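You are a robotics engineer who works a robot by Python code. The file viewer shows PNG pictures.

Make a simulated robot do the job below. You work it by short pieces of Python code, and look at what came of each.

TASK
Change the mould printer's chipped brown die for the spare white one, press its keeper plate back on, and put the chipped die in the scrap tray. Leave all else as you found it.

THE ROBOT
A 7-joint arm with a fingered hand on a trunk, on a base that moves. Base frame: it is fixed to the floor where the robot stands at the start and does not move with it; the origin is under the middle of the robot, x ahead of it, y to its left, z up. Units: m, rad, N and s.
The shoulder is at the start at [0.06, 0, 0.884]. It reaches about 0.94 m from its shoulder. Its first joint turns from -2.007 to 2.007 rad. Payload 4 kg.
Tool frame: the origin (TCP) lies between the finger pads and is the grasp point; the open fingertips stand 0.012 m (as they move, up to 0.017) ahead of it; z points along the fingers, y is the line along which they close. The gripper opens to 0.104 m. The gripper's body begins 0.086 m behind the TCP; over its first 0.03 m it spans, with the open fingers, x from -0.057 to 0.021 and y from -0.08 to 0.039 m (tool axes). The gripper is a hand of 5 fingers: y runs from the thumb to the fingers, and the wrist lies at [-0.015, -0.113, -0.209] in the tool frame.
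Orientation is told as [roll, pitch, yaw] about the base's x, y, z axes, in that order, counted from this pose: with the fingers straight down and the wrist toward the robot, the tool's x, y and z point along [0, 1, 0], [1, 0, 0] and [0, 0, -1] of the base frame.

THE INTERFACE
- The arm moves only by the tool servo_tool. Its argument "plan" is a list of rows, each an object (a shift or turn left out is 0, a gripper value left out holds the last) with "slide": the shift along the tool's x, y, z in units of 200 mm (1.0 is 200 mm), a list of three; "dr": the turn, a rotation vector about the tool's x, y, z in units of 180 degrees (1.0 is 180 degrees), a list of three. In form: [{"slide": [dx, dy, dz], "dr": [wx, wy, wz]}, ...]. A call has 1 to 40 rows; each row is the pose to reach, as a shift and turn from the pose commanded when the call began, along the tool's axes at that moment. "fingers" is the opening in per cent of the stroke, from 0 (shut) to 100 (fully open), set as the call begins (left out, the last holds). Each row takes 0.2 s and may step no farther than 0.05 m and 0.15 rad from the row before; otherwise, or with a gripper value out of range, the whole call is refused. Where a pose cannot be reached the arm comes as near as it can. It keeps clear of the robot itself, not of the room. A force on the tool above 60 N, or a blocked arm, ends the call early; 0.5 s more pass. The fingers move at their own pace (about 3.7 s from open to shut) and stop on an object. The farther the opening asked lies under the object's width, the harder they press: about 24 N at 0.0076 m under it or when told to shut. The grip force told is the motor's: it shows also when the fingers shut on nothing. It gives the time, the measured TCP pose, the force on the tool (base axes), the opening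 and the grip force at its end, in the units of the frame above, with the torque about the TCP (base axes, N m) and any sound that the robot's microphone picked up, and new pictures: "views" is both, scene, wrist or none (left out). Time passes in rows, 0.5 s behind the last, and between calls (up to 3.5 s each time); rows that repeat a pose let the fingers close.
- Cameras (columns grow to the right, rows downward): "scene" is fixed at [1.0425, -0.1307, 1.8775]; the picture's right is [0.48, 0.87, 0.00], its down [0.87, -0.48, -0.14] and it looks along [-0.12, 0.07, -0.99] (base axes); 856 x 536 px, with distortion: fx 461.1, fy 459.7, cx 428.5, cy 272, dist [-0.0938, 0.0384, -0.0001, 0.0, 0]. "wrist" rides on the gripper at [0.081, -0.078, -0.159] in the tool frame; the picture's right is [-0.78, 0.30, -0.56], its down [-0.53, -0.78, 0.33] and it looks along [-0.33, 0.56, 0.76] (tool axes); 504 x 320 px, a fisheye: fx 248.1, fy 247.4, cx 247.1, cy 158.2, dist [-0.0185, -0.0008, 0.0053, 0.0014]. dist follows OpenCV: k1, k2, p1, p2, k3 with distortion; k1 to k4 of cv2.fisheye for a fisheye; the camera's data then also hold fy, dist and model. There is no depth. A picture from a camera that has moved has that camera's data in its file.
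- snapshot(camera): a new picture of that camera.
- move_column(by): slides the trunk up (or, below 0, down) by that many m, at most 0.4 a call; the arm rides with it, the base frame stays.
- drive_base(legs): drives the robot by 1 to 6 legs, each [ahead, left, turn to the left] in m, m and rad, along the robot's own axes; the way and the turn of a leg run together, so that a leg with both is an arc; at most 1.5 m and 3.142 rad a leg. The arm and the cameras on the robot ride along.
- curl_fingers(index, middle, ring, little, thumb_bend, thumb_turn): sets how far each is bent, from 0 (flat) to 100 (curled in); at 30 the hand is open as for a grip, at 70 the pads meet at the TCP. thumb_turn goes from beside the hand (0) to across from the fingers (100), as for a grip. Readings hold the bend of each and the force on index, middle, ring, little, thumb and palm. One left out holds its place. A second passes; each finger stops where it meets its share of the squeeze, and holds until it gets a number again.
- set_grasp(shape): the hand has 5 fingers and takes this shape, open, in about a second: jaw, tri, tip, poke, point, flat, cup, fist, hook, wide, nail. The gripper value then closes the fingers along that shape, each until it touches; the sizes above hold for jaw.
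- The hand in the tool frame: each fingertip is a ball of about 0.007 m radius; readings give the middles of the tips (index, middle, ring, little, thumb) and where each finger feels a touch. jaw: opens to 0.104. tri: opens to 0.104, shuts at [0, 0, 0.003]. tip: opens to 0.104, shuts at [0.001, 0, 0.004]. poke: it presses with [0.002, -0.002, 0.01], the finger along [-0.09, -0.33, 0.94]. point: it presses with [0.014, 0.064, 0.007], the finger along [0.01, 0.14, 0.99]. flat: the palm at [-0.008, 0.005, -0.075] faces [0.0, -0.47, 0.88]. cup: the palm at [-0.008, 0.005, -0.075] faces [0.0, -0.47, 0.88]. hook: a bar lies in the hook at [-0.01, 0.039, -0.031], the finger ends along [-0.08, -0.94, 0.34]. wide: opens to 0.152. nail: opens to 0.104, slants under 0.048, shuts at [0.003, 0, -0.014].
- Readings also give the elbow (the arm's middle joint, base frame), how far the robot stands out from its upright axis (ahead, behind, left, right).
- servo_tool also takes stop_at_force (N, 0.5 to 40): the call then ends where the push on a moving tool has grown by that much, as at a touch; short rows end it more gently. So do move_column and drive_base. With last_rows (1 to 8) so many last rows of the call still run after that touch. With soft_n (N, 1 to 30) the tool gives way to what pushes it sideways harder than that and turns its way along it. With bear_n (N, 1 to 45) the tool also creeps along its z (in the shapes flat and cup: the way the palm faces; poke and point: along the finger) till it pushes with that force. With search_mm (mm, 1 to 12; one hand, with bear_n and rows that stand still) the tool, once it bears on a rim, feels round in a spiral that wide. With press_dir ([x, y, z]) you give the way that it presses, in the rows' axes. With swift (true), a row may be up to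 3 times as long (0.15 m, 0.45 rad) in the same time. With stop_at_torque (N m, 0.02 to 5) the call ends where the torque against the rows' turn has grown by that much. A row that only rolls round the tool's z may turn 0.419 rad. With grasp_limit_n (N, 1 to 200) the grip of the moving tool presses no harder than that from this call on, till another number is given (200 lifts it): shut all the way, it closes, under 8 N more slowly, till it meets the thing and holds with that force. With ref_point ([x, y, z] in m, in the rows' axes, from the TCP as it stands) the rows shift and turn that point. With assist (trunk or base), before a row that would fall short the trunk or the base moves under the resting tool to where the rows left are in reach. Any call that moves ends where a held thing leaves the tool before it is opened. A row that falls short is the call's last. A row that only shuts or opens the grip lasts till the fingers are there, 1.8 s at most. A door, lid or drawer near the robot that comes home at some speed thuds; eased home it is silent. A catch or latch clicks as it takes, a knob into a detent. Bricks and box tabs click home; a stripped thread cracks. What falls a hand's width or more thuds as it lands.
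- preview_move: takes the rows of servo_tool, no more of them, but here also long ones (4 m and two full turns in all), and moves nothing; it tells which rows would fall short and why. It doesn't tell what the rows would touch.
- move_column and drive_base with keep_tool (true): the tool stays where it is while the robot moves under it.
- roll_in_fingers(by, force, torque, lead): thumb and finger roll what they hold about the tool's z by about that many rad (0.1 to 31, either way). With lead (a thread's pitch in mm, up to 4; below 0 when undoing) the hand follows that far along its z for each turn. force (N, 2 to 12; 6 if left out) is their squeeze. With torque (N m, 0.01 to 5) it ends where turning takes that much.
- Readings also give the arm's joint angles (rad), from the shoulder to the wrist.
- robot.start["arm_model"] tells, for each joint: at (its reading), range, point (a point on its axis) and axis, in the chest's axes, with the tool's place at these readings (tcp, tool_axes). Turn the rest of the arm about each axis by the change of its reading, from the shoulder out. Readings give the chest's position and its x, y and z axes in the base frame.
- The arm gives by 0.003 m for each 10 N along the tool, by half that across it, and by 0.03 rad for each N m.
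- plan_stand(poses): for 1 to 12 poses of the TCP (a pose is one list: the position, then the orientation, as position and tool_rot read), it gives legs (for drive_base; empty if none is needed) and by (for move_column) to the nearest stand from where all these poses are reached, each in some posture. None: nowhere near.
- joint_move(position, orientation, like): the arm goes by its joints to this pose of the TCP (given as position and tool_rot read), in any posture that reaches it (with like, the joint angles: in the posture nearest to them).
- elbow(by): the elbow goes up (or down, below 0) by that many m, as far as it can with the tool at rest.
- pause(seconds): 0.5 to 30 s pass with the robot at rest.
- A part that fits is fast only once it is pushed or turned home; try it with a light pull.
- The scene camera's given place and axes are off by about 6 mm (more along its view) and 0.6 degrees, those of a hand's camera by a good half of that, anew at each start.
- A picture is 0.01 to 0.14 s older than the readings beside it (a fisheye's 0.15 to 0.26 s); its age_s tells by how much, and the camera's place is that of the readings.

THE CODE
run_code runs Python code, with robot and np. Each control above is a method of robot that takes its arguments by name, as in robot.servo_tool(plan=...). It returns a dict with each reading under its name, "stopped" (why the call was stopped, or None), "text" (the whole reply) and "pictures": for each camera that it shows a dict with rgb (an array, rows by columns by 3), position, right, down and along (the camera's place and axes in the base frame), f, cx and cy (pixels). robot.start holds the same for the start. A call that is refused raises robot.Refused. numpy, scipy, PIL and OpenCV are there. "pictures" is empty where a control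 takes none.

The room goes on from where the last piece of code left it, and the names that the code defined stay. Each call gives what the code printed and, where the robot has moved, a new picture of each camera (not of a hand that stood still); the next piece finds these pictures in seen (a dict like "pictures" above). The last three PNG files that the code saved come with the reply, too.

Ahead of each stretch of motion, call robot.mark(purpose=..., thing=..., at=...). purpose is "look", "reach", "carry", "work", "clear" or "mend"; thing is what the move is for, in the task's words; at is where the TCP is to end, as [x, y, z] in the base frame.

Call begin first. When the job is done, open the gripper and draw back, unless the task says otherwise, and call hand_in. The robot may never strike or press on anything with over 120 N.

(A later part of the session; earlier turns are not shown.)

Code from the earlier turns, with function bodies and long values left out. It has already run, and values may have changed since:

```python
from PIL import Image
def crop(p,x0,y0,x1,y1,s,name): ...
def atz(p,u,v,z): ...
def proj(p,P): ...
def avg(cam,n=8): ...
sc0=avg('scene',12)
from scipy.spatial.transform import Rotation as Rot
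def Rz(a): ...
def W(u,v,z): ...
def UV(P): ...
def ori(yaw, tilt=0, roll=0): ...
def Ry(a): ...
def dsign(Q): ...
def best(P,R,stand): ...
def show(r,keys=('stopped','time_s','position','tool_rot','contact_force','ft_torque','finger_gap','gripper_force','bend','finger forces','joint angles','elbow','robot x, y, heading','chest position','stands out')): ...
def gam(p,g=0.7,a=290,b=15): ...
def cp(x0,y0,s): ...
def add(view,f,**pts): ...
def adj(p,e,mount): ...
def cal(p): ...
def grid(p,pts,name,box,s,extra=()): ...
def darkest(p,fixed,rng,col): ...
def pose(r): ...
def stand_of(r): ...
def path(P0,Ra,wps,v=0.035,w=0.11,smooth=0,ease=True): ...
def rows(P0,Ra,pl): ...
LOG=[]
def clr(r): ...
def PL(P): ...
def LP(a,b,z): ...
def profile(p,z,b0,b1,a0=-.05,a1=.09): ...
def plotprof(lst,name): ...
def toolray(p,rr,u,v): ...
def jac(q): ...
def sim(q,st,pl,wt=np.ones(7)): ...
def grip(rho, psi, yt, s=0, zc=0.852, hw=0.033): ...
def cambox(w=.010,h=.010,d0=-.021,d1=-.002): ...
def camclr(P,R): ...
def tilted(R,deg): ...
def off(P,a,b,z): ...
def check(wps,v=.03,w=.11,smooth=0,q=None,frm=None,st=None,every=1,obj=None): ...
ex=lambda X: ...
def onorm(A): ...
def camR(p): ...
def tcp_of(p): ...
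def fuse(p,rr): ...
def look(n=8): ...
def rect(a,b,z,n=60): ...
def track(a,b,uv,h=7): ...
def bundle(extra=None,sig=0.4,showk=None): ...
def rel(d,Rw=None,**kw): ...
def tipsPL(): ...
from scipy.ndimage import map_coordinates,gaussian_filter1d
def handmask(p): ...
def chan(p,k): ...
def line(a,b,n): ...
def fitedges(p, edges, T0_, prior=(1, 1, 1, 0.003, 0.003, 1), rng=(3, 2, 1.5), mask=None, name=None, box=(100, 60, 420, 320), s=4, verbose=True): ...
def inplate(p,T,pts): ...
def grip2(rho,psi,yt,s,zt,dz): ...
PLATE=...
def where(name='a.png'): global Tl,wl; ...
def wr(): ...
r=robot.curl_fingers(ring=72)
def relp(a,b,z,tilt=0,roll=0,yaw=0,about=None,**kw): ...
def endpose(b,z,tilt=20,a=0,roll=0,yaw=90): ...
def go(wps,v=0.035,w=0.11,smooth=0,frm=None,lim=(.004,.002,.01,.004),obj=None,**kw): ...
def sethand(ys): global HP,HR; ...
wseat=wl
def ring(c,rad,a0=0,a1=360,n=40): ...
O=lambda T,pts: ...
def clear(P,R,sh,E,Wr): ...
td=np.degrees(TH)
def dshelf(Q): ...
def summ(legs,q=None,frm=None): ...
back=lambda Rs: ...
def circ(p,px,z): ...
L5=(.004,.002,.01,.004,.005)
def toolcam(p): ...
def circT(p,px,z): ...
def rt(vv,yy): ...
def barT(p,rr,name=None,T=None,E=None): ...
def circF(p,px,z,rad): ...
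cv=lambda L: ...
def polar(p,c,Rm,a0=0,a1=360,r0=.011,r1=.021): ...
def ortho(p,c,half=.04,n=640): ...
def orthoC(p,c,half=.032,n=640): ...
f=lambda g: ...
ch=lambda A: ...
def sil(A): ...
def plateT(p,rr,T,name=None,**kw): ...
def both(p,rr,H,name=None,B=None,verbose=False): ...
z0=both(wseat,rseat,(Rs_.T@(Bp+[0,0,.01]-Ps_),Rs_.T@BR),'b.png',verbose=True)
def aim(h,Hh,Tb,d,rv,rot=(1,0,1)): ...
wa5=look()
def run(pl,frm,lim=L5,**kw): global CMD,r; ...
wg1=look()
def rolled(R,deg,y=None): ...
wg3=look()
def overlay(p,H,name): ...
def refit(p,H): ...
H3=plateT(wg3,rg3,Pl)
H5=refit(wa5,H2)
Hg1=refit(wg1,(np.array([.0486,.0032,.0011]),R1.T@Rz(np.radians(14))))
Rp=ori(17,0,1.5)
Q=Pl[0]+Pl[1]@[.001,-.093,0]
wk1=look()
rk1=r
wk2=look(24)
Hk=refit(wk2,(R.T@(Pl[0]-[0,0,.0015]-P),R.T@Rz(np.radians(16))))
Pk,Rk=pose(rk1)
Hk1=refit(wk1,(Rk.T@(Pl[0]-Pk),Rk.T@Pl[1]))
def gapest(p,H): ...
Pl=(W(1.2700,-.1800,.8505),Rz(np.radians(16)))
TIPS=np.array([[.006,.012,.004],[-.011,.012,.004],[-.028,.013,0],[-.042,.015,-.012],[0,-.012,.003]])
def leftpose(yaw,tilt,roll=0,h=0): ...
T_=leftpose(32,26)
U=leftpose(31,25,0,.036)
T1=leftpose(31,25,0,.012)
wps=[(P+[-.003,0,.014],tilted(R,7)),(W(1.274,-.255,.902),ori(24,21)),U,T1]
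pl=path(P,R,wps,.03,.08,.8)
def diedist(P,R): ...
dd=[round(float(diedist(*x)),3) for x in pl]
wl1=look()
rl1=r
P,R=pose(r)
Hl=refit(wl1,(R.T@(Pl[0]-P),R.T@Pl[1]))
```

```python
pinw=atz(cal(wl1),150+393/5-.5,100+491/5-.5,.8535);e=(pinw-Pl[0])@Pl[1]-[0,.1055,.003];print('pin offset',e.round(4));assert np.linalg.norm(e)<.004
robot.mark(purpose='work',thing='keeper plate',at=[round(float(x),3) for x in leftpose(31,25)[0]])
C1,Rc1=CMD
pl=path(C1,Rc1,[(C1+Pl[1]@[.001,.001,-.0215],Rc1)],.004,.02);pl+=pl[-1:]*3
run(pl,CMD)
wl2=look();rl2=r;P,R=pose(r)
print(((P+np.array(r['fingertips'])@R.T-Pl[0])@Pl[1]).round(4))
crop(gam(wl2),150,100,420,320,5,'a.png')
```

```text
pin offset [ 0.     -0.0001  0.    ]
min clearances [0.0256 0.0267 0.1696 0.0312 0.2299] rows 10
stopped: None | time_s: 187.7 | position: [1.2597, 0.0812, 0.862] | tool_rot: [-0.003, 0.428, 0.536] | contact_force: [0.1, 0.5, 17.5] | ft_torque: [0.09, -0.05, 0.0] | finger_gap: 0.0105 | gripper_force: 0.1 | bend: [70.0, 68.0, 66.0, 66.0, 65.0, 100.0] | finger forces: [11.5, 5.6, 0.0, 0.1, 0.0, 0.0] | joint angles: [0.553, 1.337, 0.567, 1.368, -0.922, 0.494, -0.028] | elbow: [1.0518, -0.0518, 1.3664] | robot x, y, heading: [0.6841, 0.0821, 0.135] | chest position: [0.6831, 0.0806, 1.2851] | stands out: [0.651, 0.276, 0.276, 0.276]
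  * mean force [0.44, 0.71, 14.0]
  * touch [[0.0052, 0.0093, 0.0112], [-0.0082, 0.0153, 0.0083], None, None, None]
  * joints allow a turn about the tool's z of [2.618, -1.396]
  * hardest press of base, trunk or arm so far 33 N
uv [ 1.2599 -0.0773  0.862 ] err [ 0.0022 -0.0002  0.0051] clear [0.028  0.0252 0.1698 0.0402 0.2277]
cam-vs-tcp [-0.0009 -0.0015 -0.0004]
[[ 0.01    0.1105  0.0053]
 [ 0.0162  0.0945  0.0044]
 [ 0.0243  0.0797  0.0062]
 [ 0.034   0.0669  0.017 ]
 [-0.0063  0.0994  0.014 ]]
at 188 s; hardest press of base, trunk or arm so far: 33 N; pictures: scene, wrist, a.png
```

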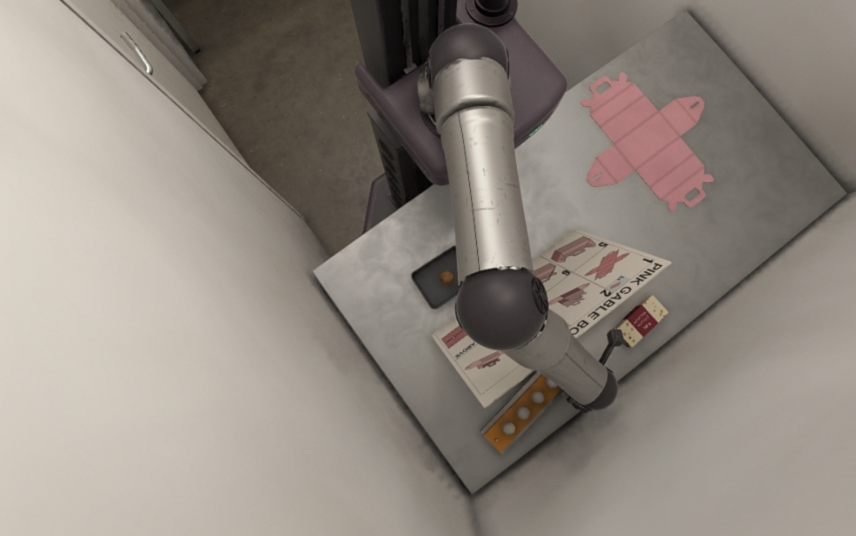

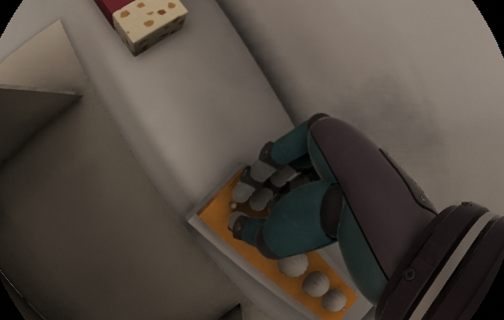

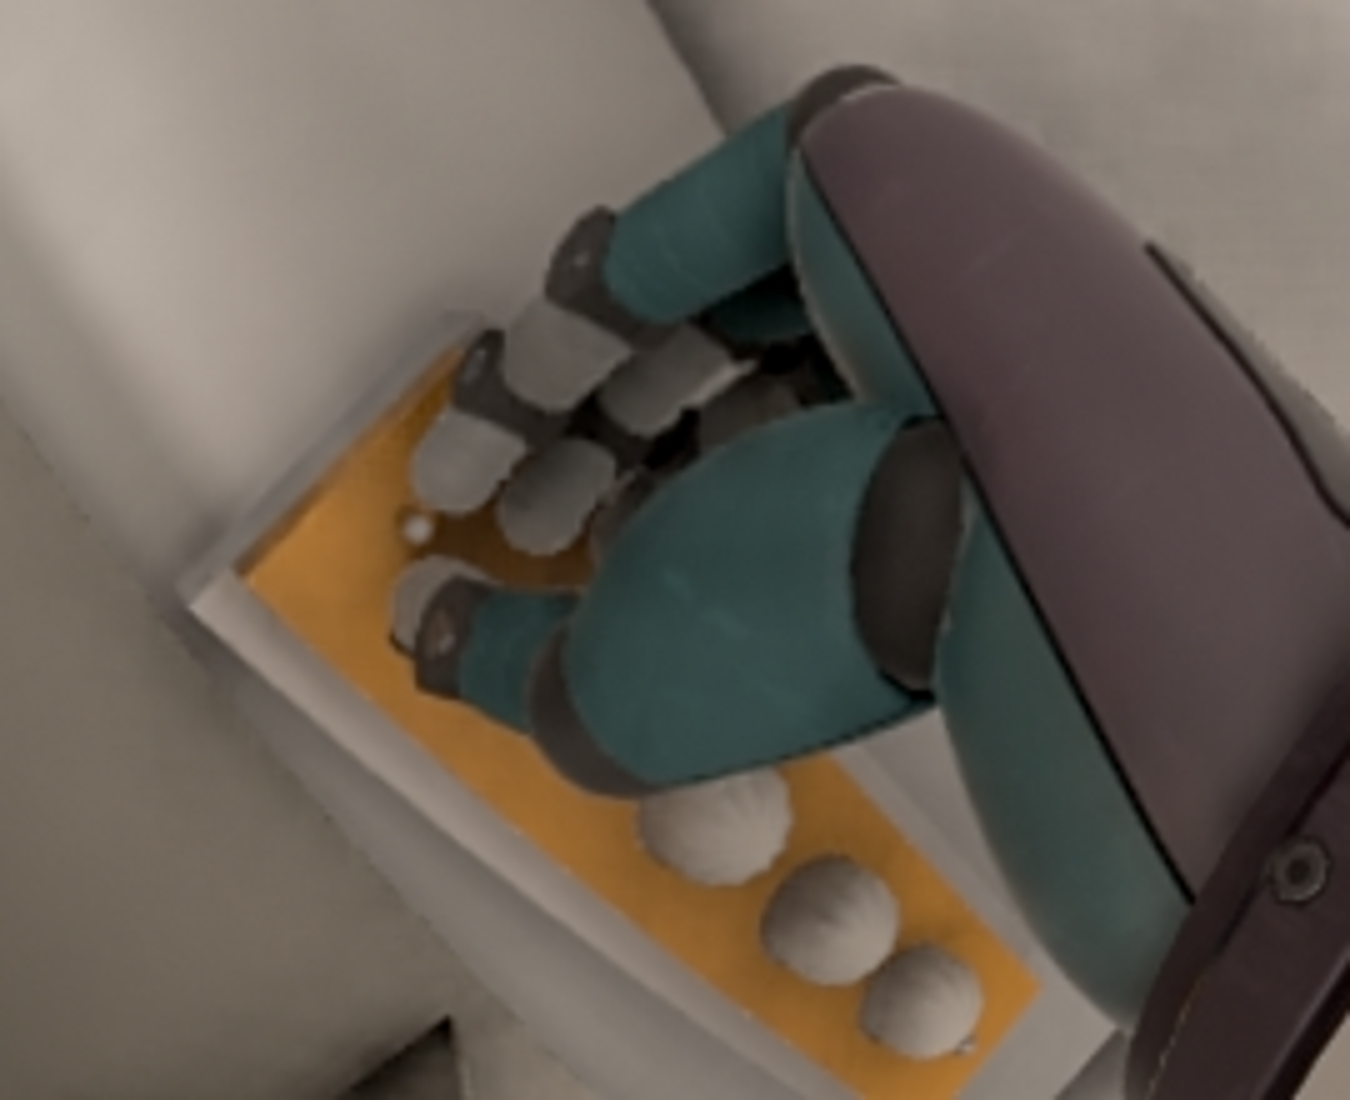

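```python
C1,Rc1=CMD
END=(W(1.08,.0,1.21),ori(td+5,14))
robot.mark(purpose='clear',thing='keeper plate',at=[round(float(x),3) for x in END[0]])
go([(C1+[0,0,.055],Rc1)],v=.016,lim=L5,frm=CMD,hold=1)
wl3=look(16);rl3=r
crop(gam(wl3),130,100,400,320,5,'a.png')
assert not r.get('heard') and r['position'][2]>.875
sethand([.059]*4+[-.06])
P,R=pose(r)
wps=[(W(1.252,-.07,1.0),ori(24,17)),(W(1.25,-.04,1.13),ori(td+8,14)),(W(1.2,-.02,1.2),ori(td+6,14)),END]
check(wps,v=.028,w=.06,smooth=1.5,every=2)
go(wps,v=.028,w=.06,smooth=1.5,lim=(.012,.008,.01,.01,.005),fingers=100,hold=1)
se=avg('scene',16)
im=np.dstack([gam(se)[...,1],gam(sc0)[...,1],gam(sc0)[...,1]]);Image.fromarray(im).resize((1712,1072),Image.BICUBIC).save('b.png')
crop(gam(se),380,220,700,500,5,'c.png')
```

```text
min clearances [0.029 0.027 0.166 0.028 0.228] rows 5
stopped: None | time_s: 189.3 | position: [1.2588, 0.0806, 0.9126] | tool_rot: [-0.002, 0.435, 0.538] | contact_force: [0.3, -0.3, -0.4] | ft_torque: [0.03, 0.0, 0.01] | finger_gap: 0.0118 | gripper_force: 0.1 | bend: [67.0, 66.0, 66.0, 66.0, 65.0, 100.0] | finger forces: [0.1, 0.1, 0.0, 0.0, 0.1, 0.0] | joint angles: [0.583, 1.223, 0.606, 1.44, -0.873, 0.552, -0.047] | elbow: [1.0377, -0.0549, 1.405] | robot x, y, heading: [0.6841, 0.0821, 0.135] | chest position: [0.686, 0.0795, 1.2853] | stands out: [0.65, 0.276, 0.276, 0.276]
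  * joints allow a turn about the tool's z of [2.793, -1.571]
  * hardest press of base, trunk or arm so far 33 N
uv [ 1.259  -0.0778  0.9126] err [ 0.0013 -0.0008  0.0007] [-0.0009 -0.0021 -0.0022] elbow uv [ 1.0226 -0.1845  1.405 ] clear [0.0518 0.0257 0.1685 0.0334 0.2427]
cam-vs-tcp [-0.0008 -0.0023 -0.0008]
0 [ 1.258 -0.077  0.926] E [ 1.02  -0.187  1.416] clr [0.049 0.016 0.166 0.034 0.248] [ 0.59  1.19  0.61  1.48 -0.87  0.53 -0.02]  
2 [ 1.254 -0.071  0.98 ] E [ 0.993 -0.185  1.464] clr [0.051 0.024 0.168 0.063 0.26 ] [ 0.64  1.04  0.63  1.61 -0.84  0.46  0.07]  
4 [ 1.252 -0.062  1.033] E [ 0.966 -0.175  1.504] clr [0.029 0.027 0.178 0.092 0.273] [ 0.67  0.9   0.67  1.69 -0.8   0.46  0.14]  
6 [ 1.251 -0.05   1.085] E [ 0.94  -0.16   1.536] clr [0.014 0.029 0.193 0.136 0.29 ] [ 0.69  0.77  0.72  1.72 -0.73  0.51  0.2 ]  
8 [ 1.241 -0.038  1.135] E [ 0.91  -0.145  1.564] clr [0.048 0.04  0.208 0.18  0.306] [ 0.72  0.65  0.79  1.76 -0.66  0.57  0.23]  
10 [ 1.214 -0.026  1.177] E [ 0.869 -0.128  1.591] clr [0.091 0.067 0.225 0.218 0.306] [ 0.8   0.51  0.88  1.83 -0.56  0.63  0.23]  
12 [ 1.172 -0.016  1.201] E [ 0.823 -0.105  1.613] clr [0.098 0.109 0.248 0.241 0.265] [ 0.93  0.36  1.    1.95 -0.44  0.63  0.19]  
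14 [ 1.12  -0.007  1.207] E [ 0.772 -0.06   1.631] clr [0.089 0.162 0.293 0.257 0.214] [ 1.18  0.17  1.19  2.1  -0.2   0.58  0.03]  
16 [1.08 0.   1.21] E [0.736 0.047 1.631] clr [0.098 0.202 0.345 0.274 0.175] [ 1.33 -0.16  1.19  2.21  0.39  0.62 -0.47]  
min clearances [0.014 0.016 0.166 0.034 0.175] rows 17
stopped: None | time_s: 193.3 | position: [1.0711, 0.1363, 1.2097] | tool_rot: [-0.002, 0.251, 0.221] | contact_force: [-0.2, -0.5, 0.2] | ft_torque: [0.04, 0.02, 0.01] | finger_gap: 0.1018 | gripper_force: 0.1 | bend: [30.0, 30.0, 30.0, 31.0, 30.0, 97.0] | finger forces: [0.0, 0.0, 0.1, 0.0, 0.0, 0.0] | joint angles: [1.337, -0.141, 1.208, 2.203, 0.356, 0.627, -0.447] | elbow: [0.7248, 0.1354, 1.6293] | robot x, y, heading: [0.6841, 0.0821, 0.135] | chest position: [0.6832, 0.0807, 1.2846] | stands out: [0.478, 0.276, 0.276, 0.276]
  * joints allow a turn about the tool's z of [1.222, -3.491]
  * hardest press of base, trunk or arm so far 33 N
uv [1.0797 0.001  1.2097] err [-0.0004  0.0009 -0.0003] [-0.0033  0.0061  0.0086] elbow uv [0.7361 0.0435 1.6293] clear [0.0976 0.2017 0.3459 0.2738 0.1754]
at 193 s; hardest press of base, trunk or arm so far: 33 N; pictures: scene, wrist, a.png, b.png, c.png
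```

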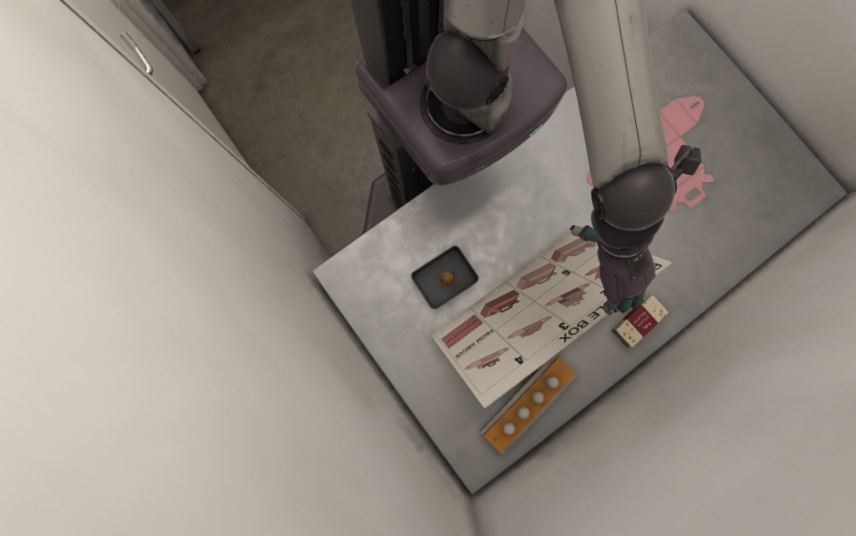

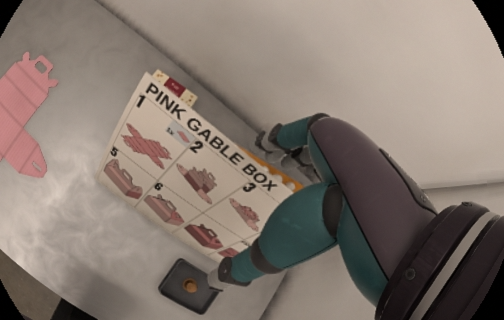

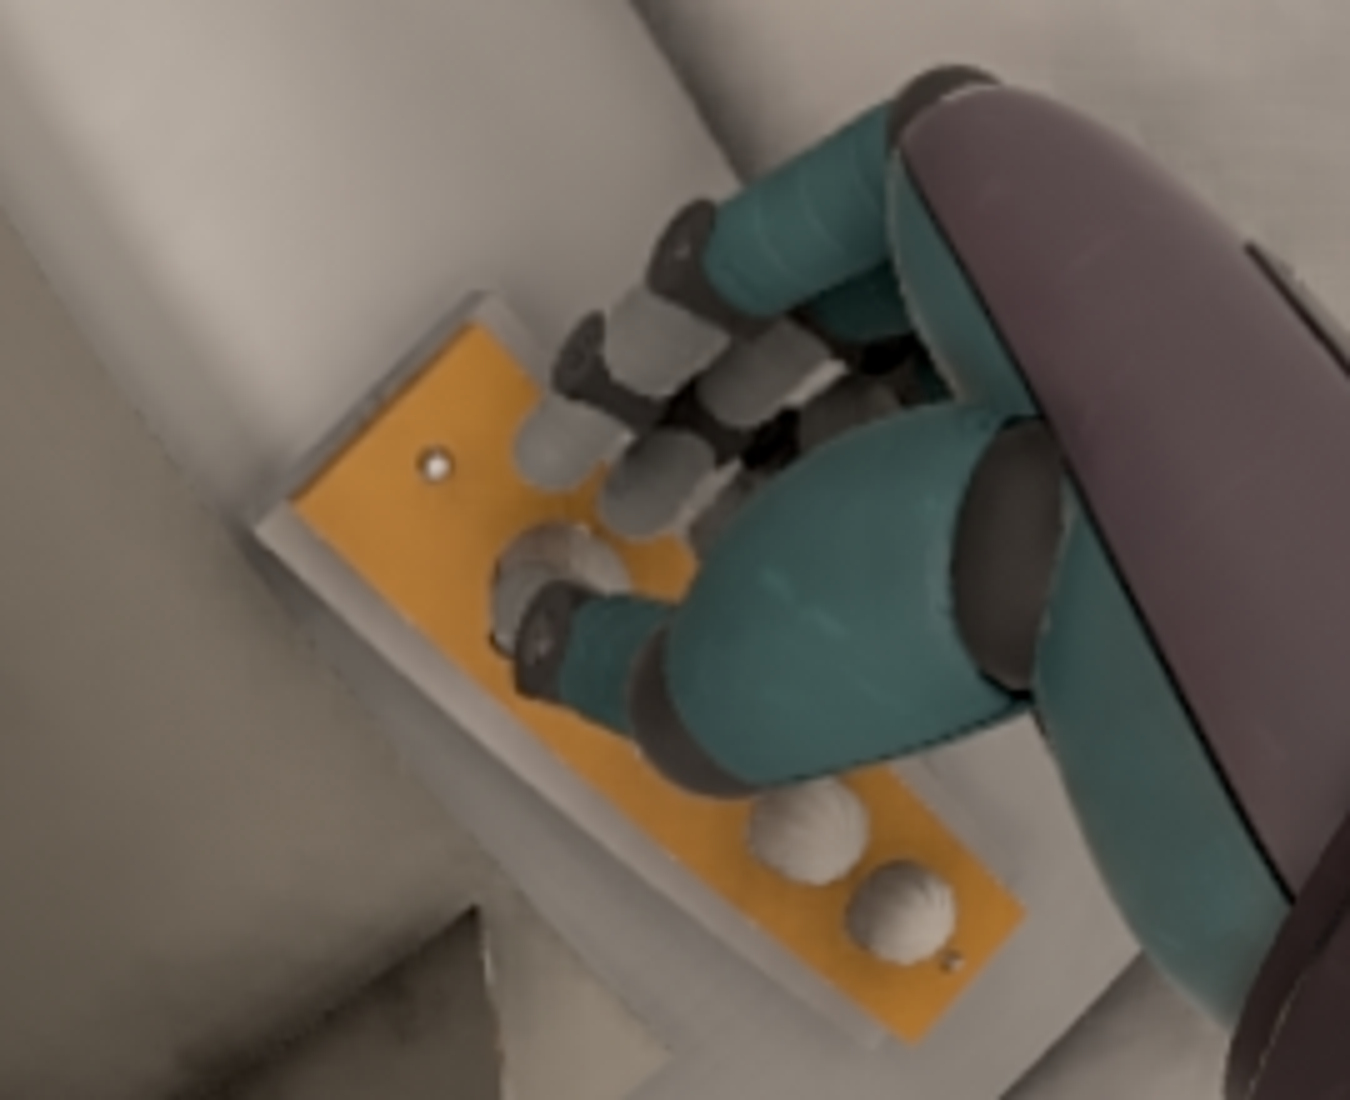

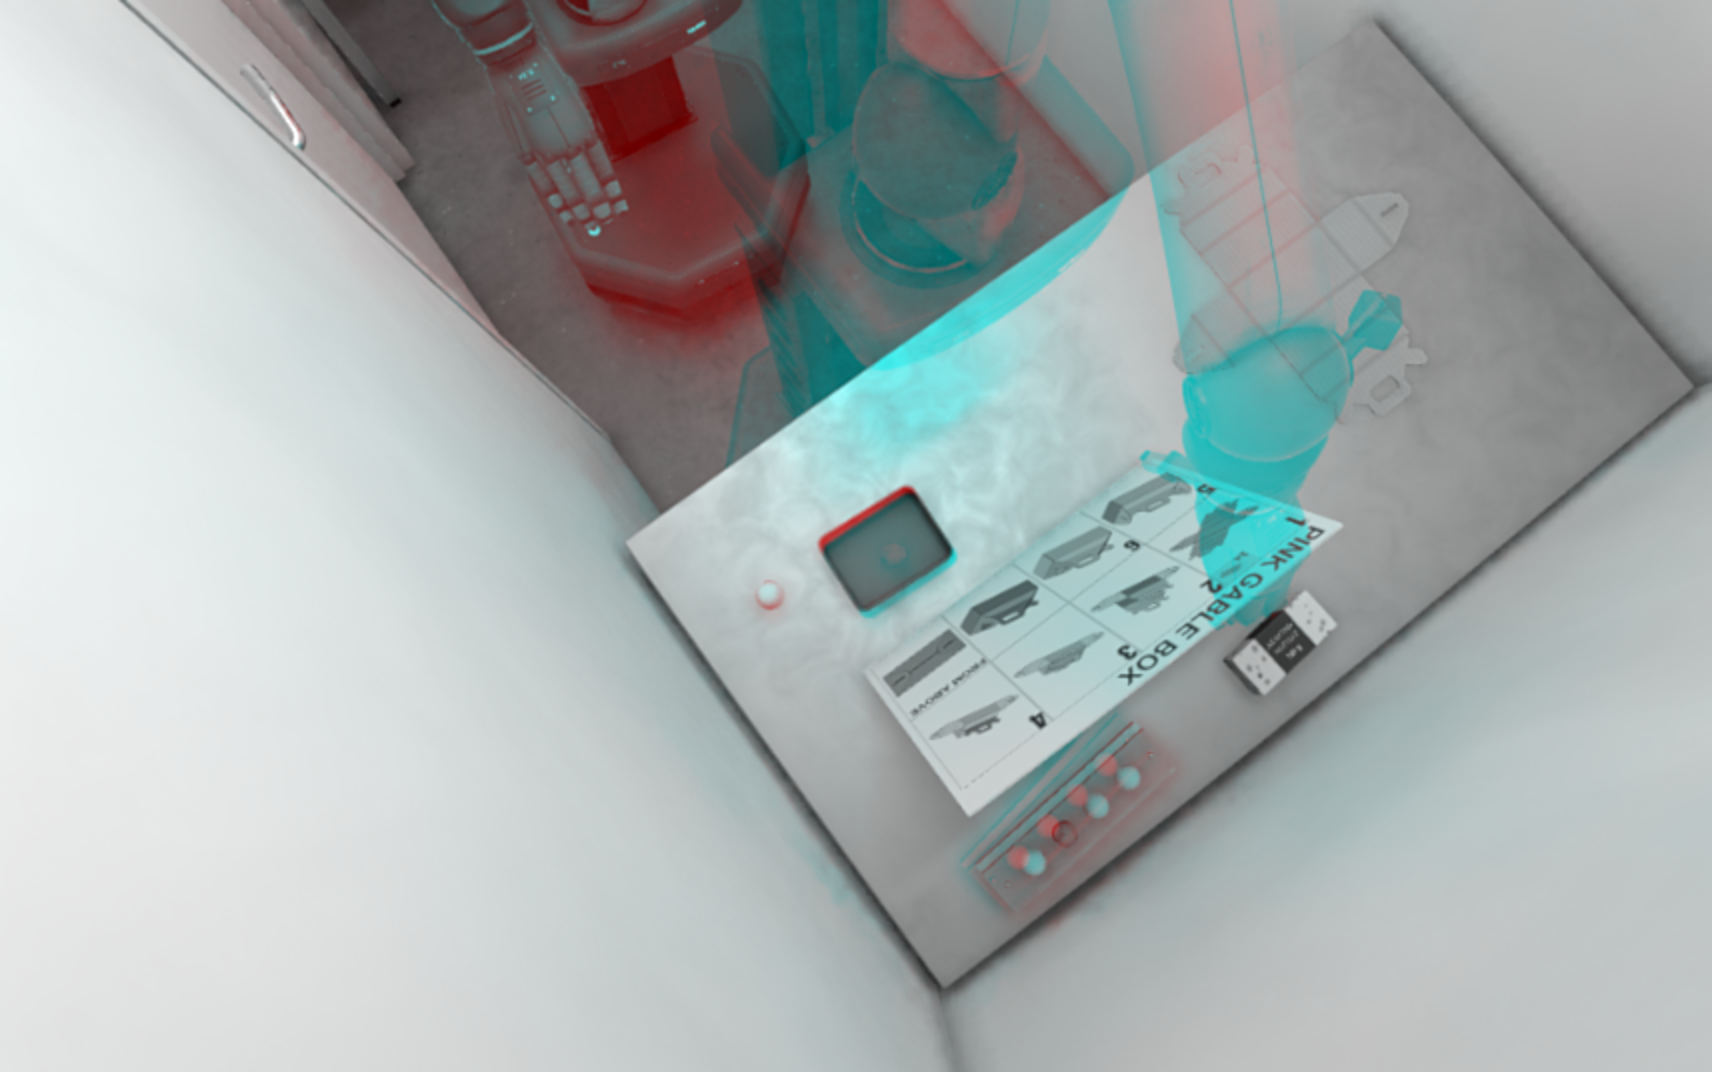

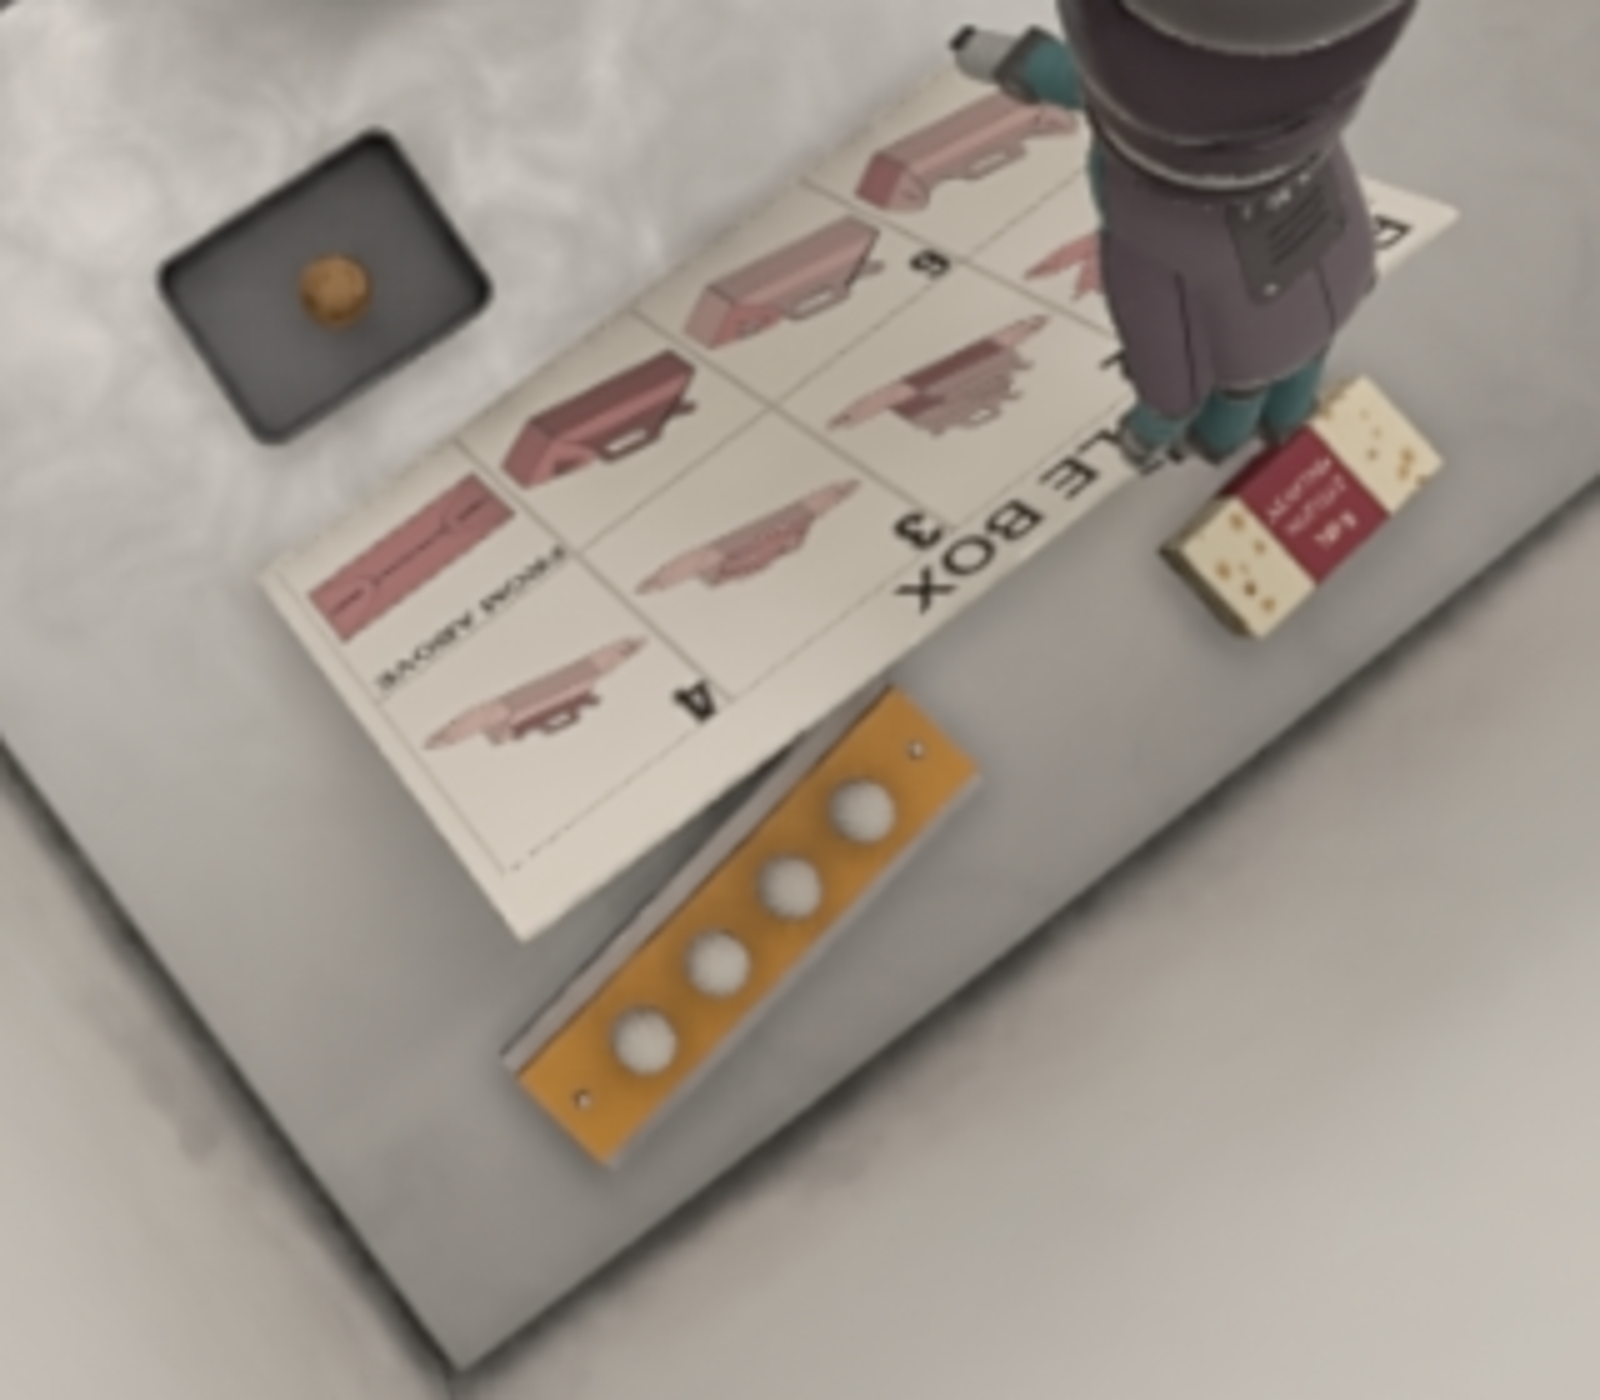

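```python
a=[atz(cal(se),380+x/5-.5,220+y/5-.5,.852) for x,y in [(915,750),(583,1100)]]
b=[atz(cal(se),x/2-.5,y/2-.5,.852) for x,y in [(1151,756),(1008,885)]]
yw=lambda p:np.degrees(np.arctan2(-(p[0]-p[1])[0],(p[0]-p[1])[1]))
print('printer shift',np.linalg.norm((a[0]+a[1]-b[0]-b[1])/2).round(4),'ends',[np.linalg.norm(x-y).round(4) for x,y in zip(a,b)],'turn',round(yw(a)-yw(b),1))
print([(x['time_s'],x['heard']) for x in LOG if x.get('heard')])
ims=[]
for p,rr in [(wl1,rl1),(wl2,rl2),(wl3,rl3)]:
    P,R=pose(rr)
    H=fitedges(toolcam(p),PLATE,(R.T@(Pl[0]-P),R.T@Pl[1]),prior=(.004,.004,.004,.003,.003,.02),rng=(3,2,1.5),mask=handmask(cal(p)))
    ims.append(overlay(p,H,0))
Image.fromarray(np.hstack(ims)).save('a.png')
```

```text
printer shift 0.0246 ends [np.float64(0.0326), np.float64(0.0169)] turn 4.6
[(64.4, 'pop'), (69.1, 'snap'), (81.2, 'pop'), (157.2, 'snap'), (168.7, 'pop'), (179.9, 'snap')]
fit [ 0.0007  0.0008  0.0024 -0.0017  0.0008  0.0022] [(5, 0.17), (32, -0.0), (19, -0.04), (17, -0.0)]
fit [ 0.0006  0.0013  0.0012 -0.0013  0.0002 -0.0009] [(2, 0.23), (35, 0.0), (7, 0.09), (12, 0.01)]
fit [ 0.0009  0.0025  0.0034 -0.0012  0.0004  0.0017] [(11, 0.1), (32, -0.01), (20, 0.0), (20, 0.02)]
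at 193 s; hardest press of base, trunk or arm so far: 33 N; pictures: a.png
```

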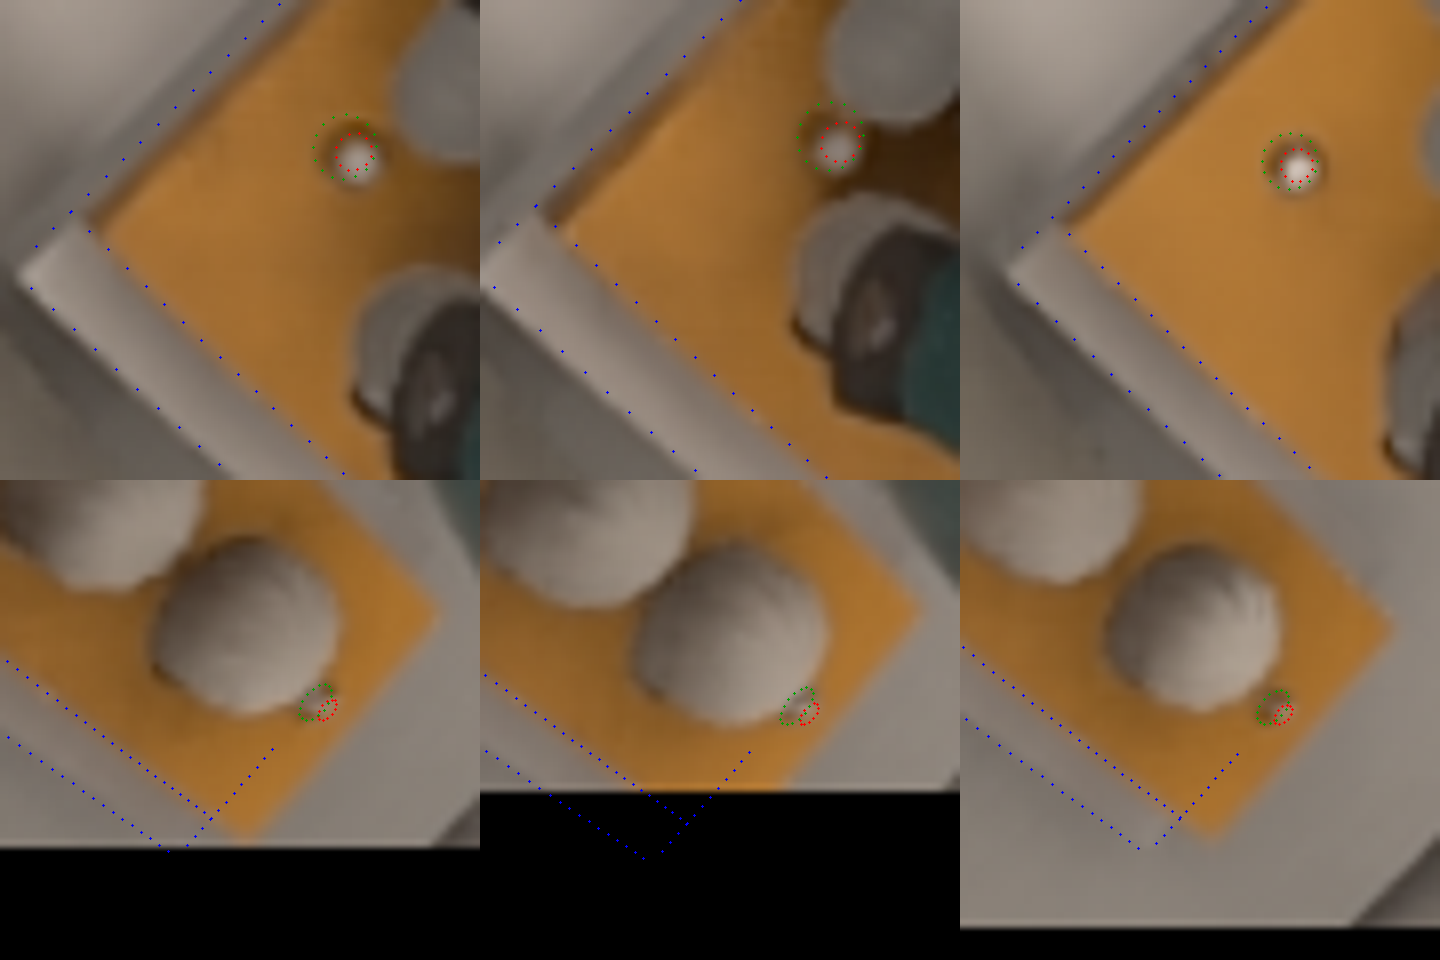

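Request:
hand_in()

```text
Handed in.
```

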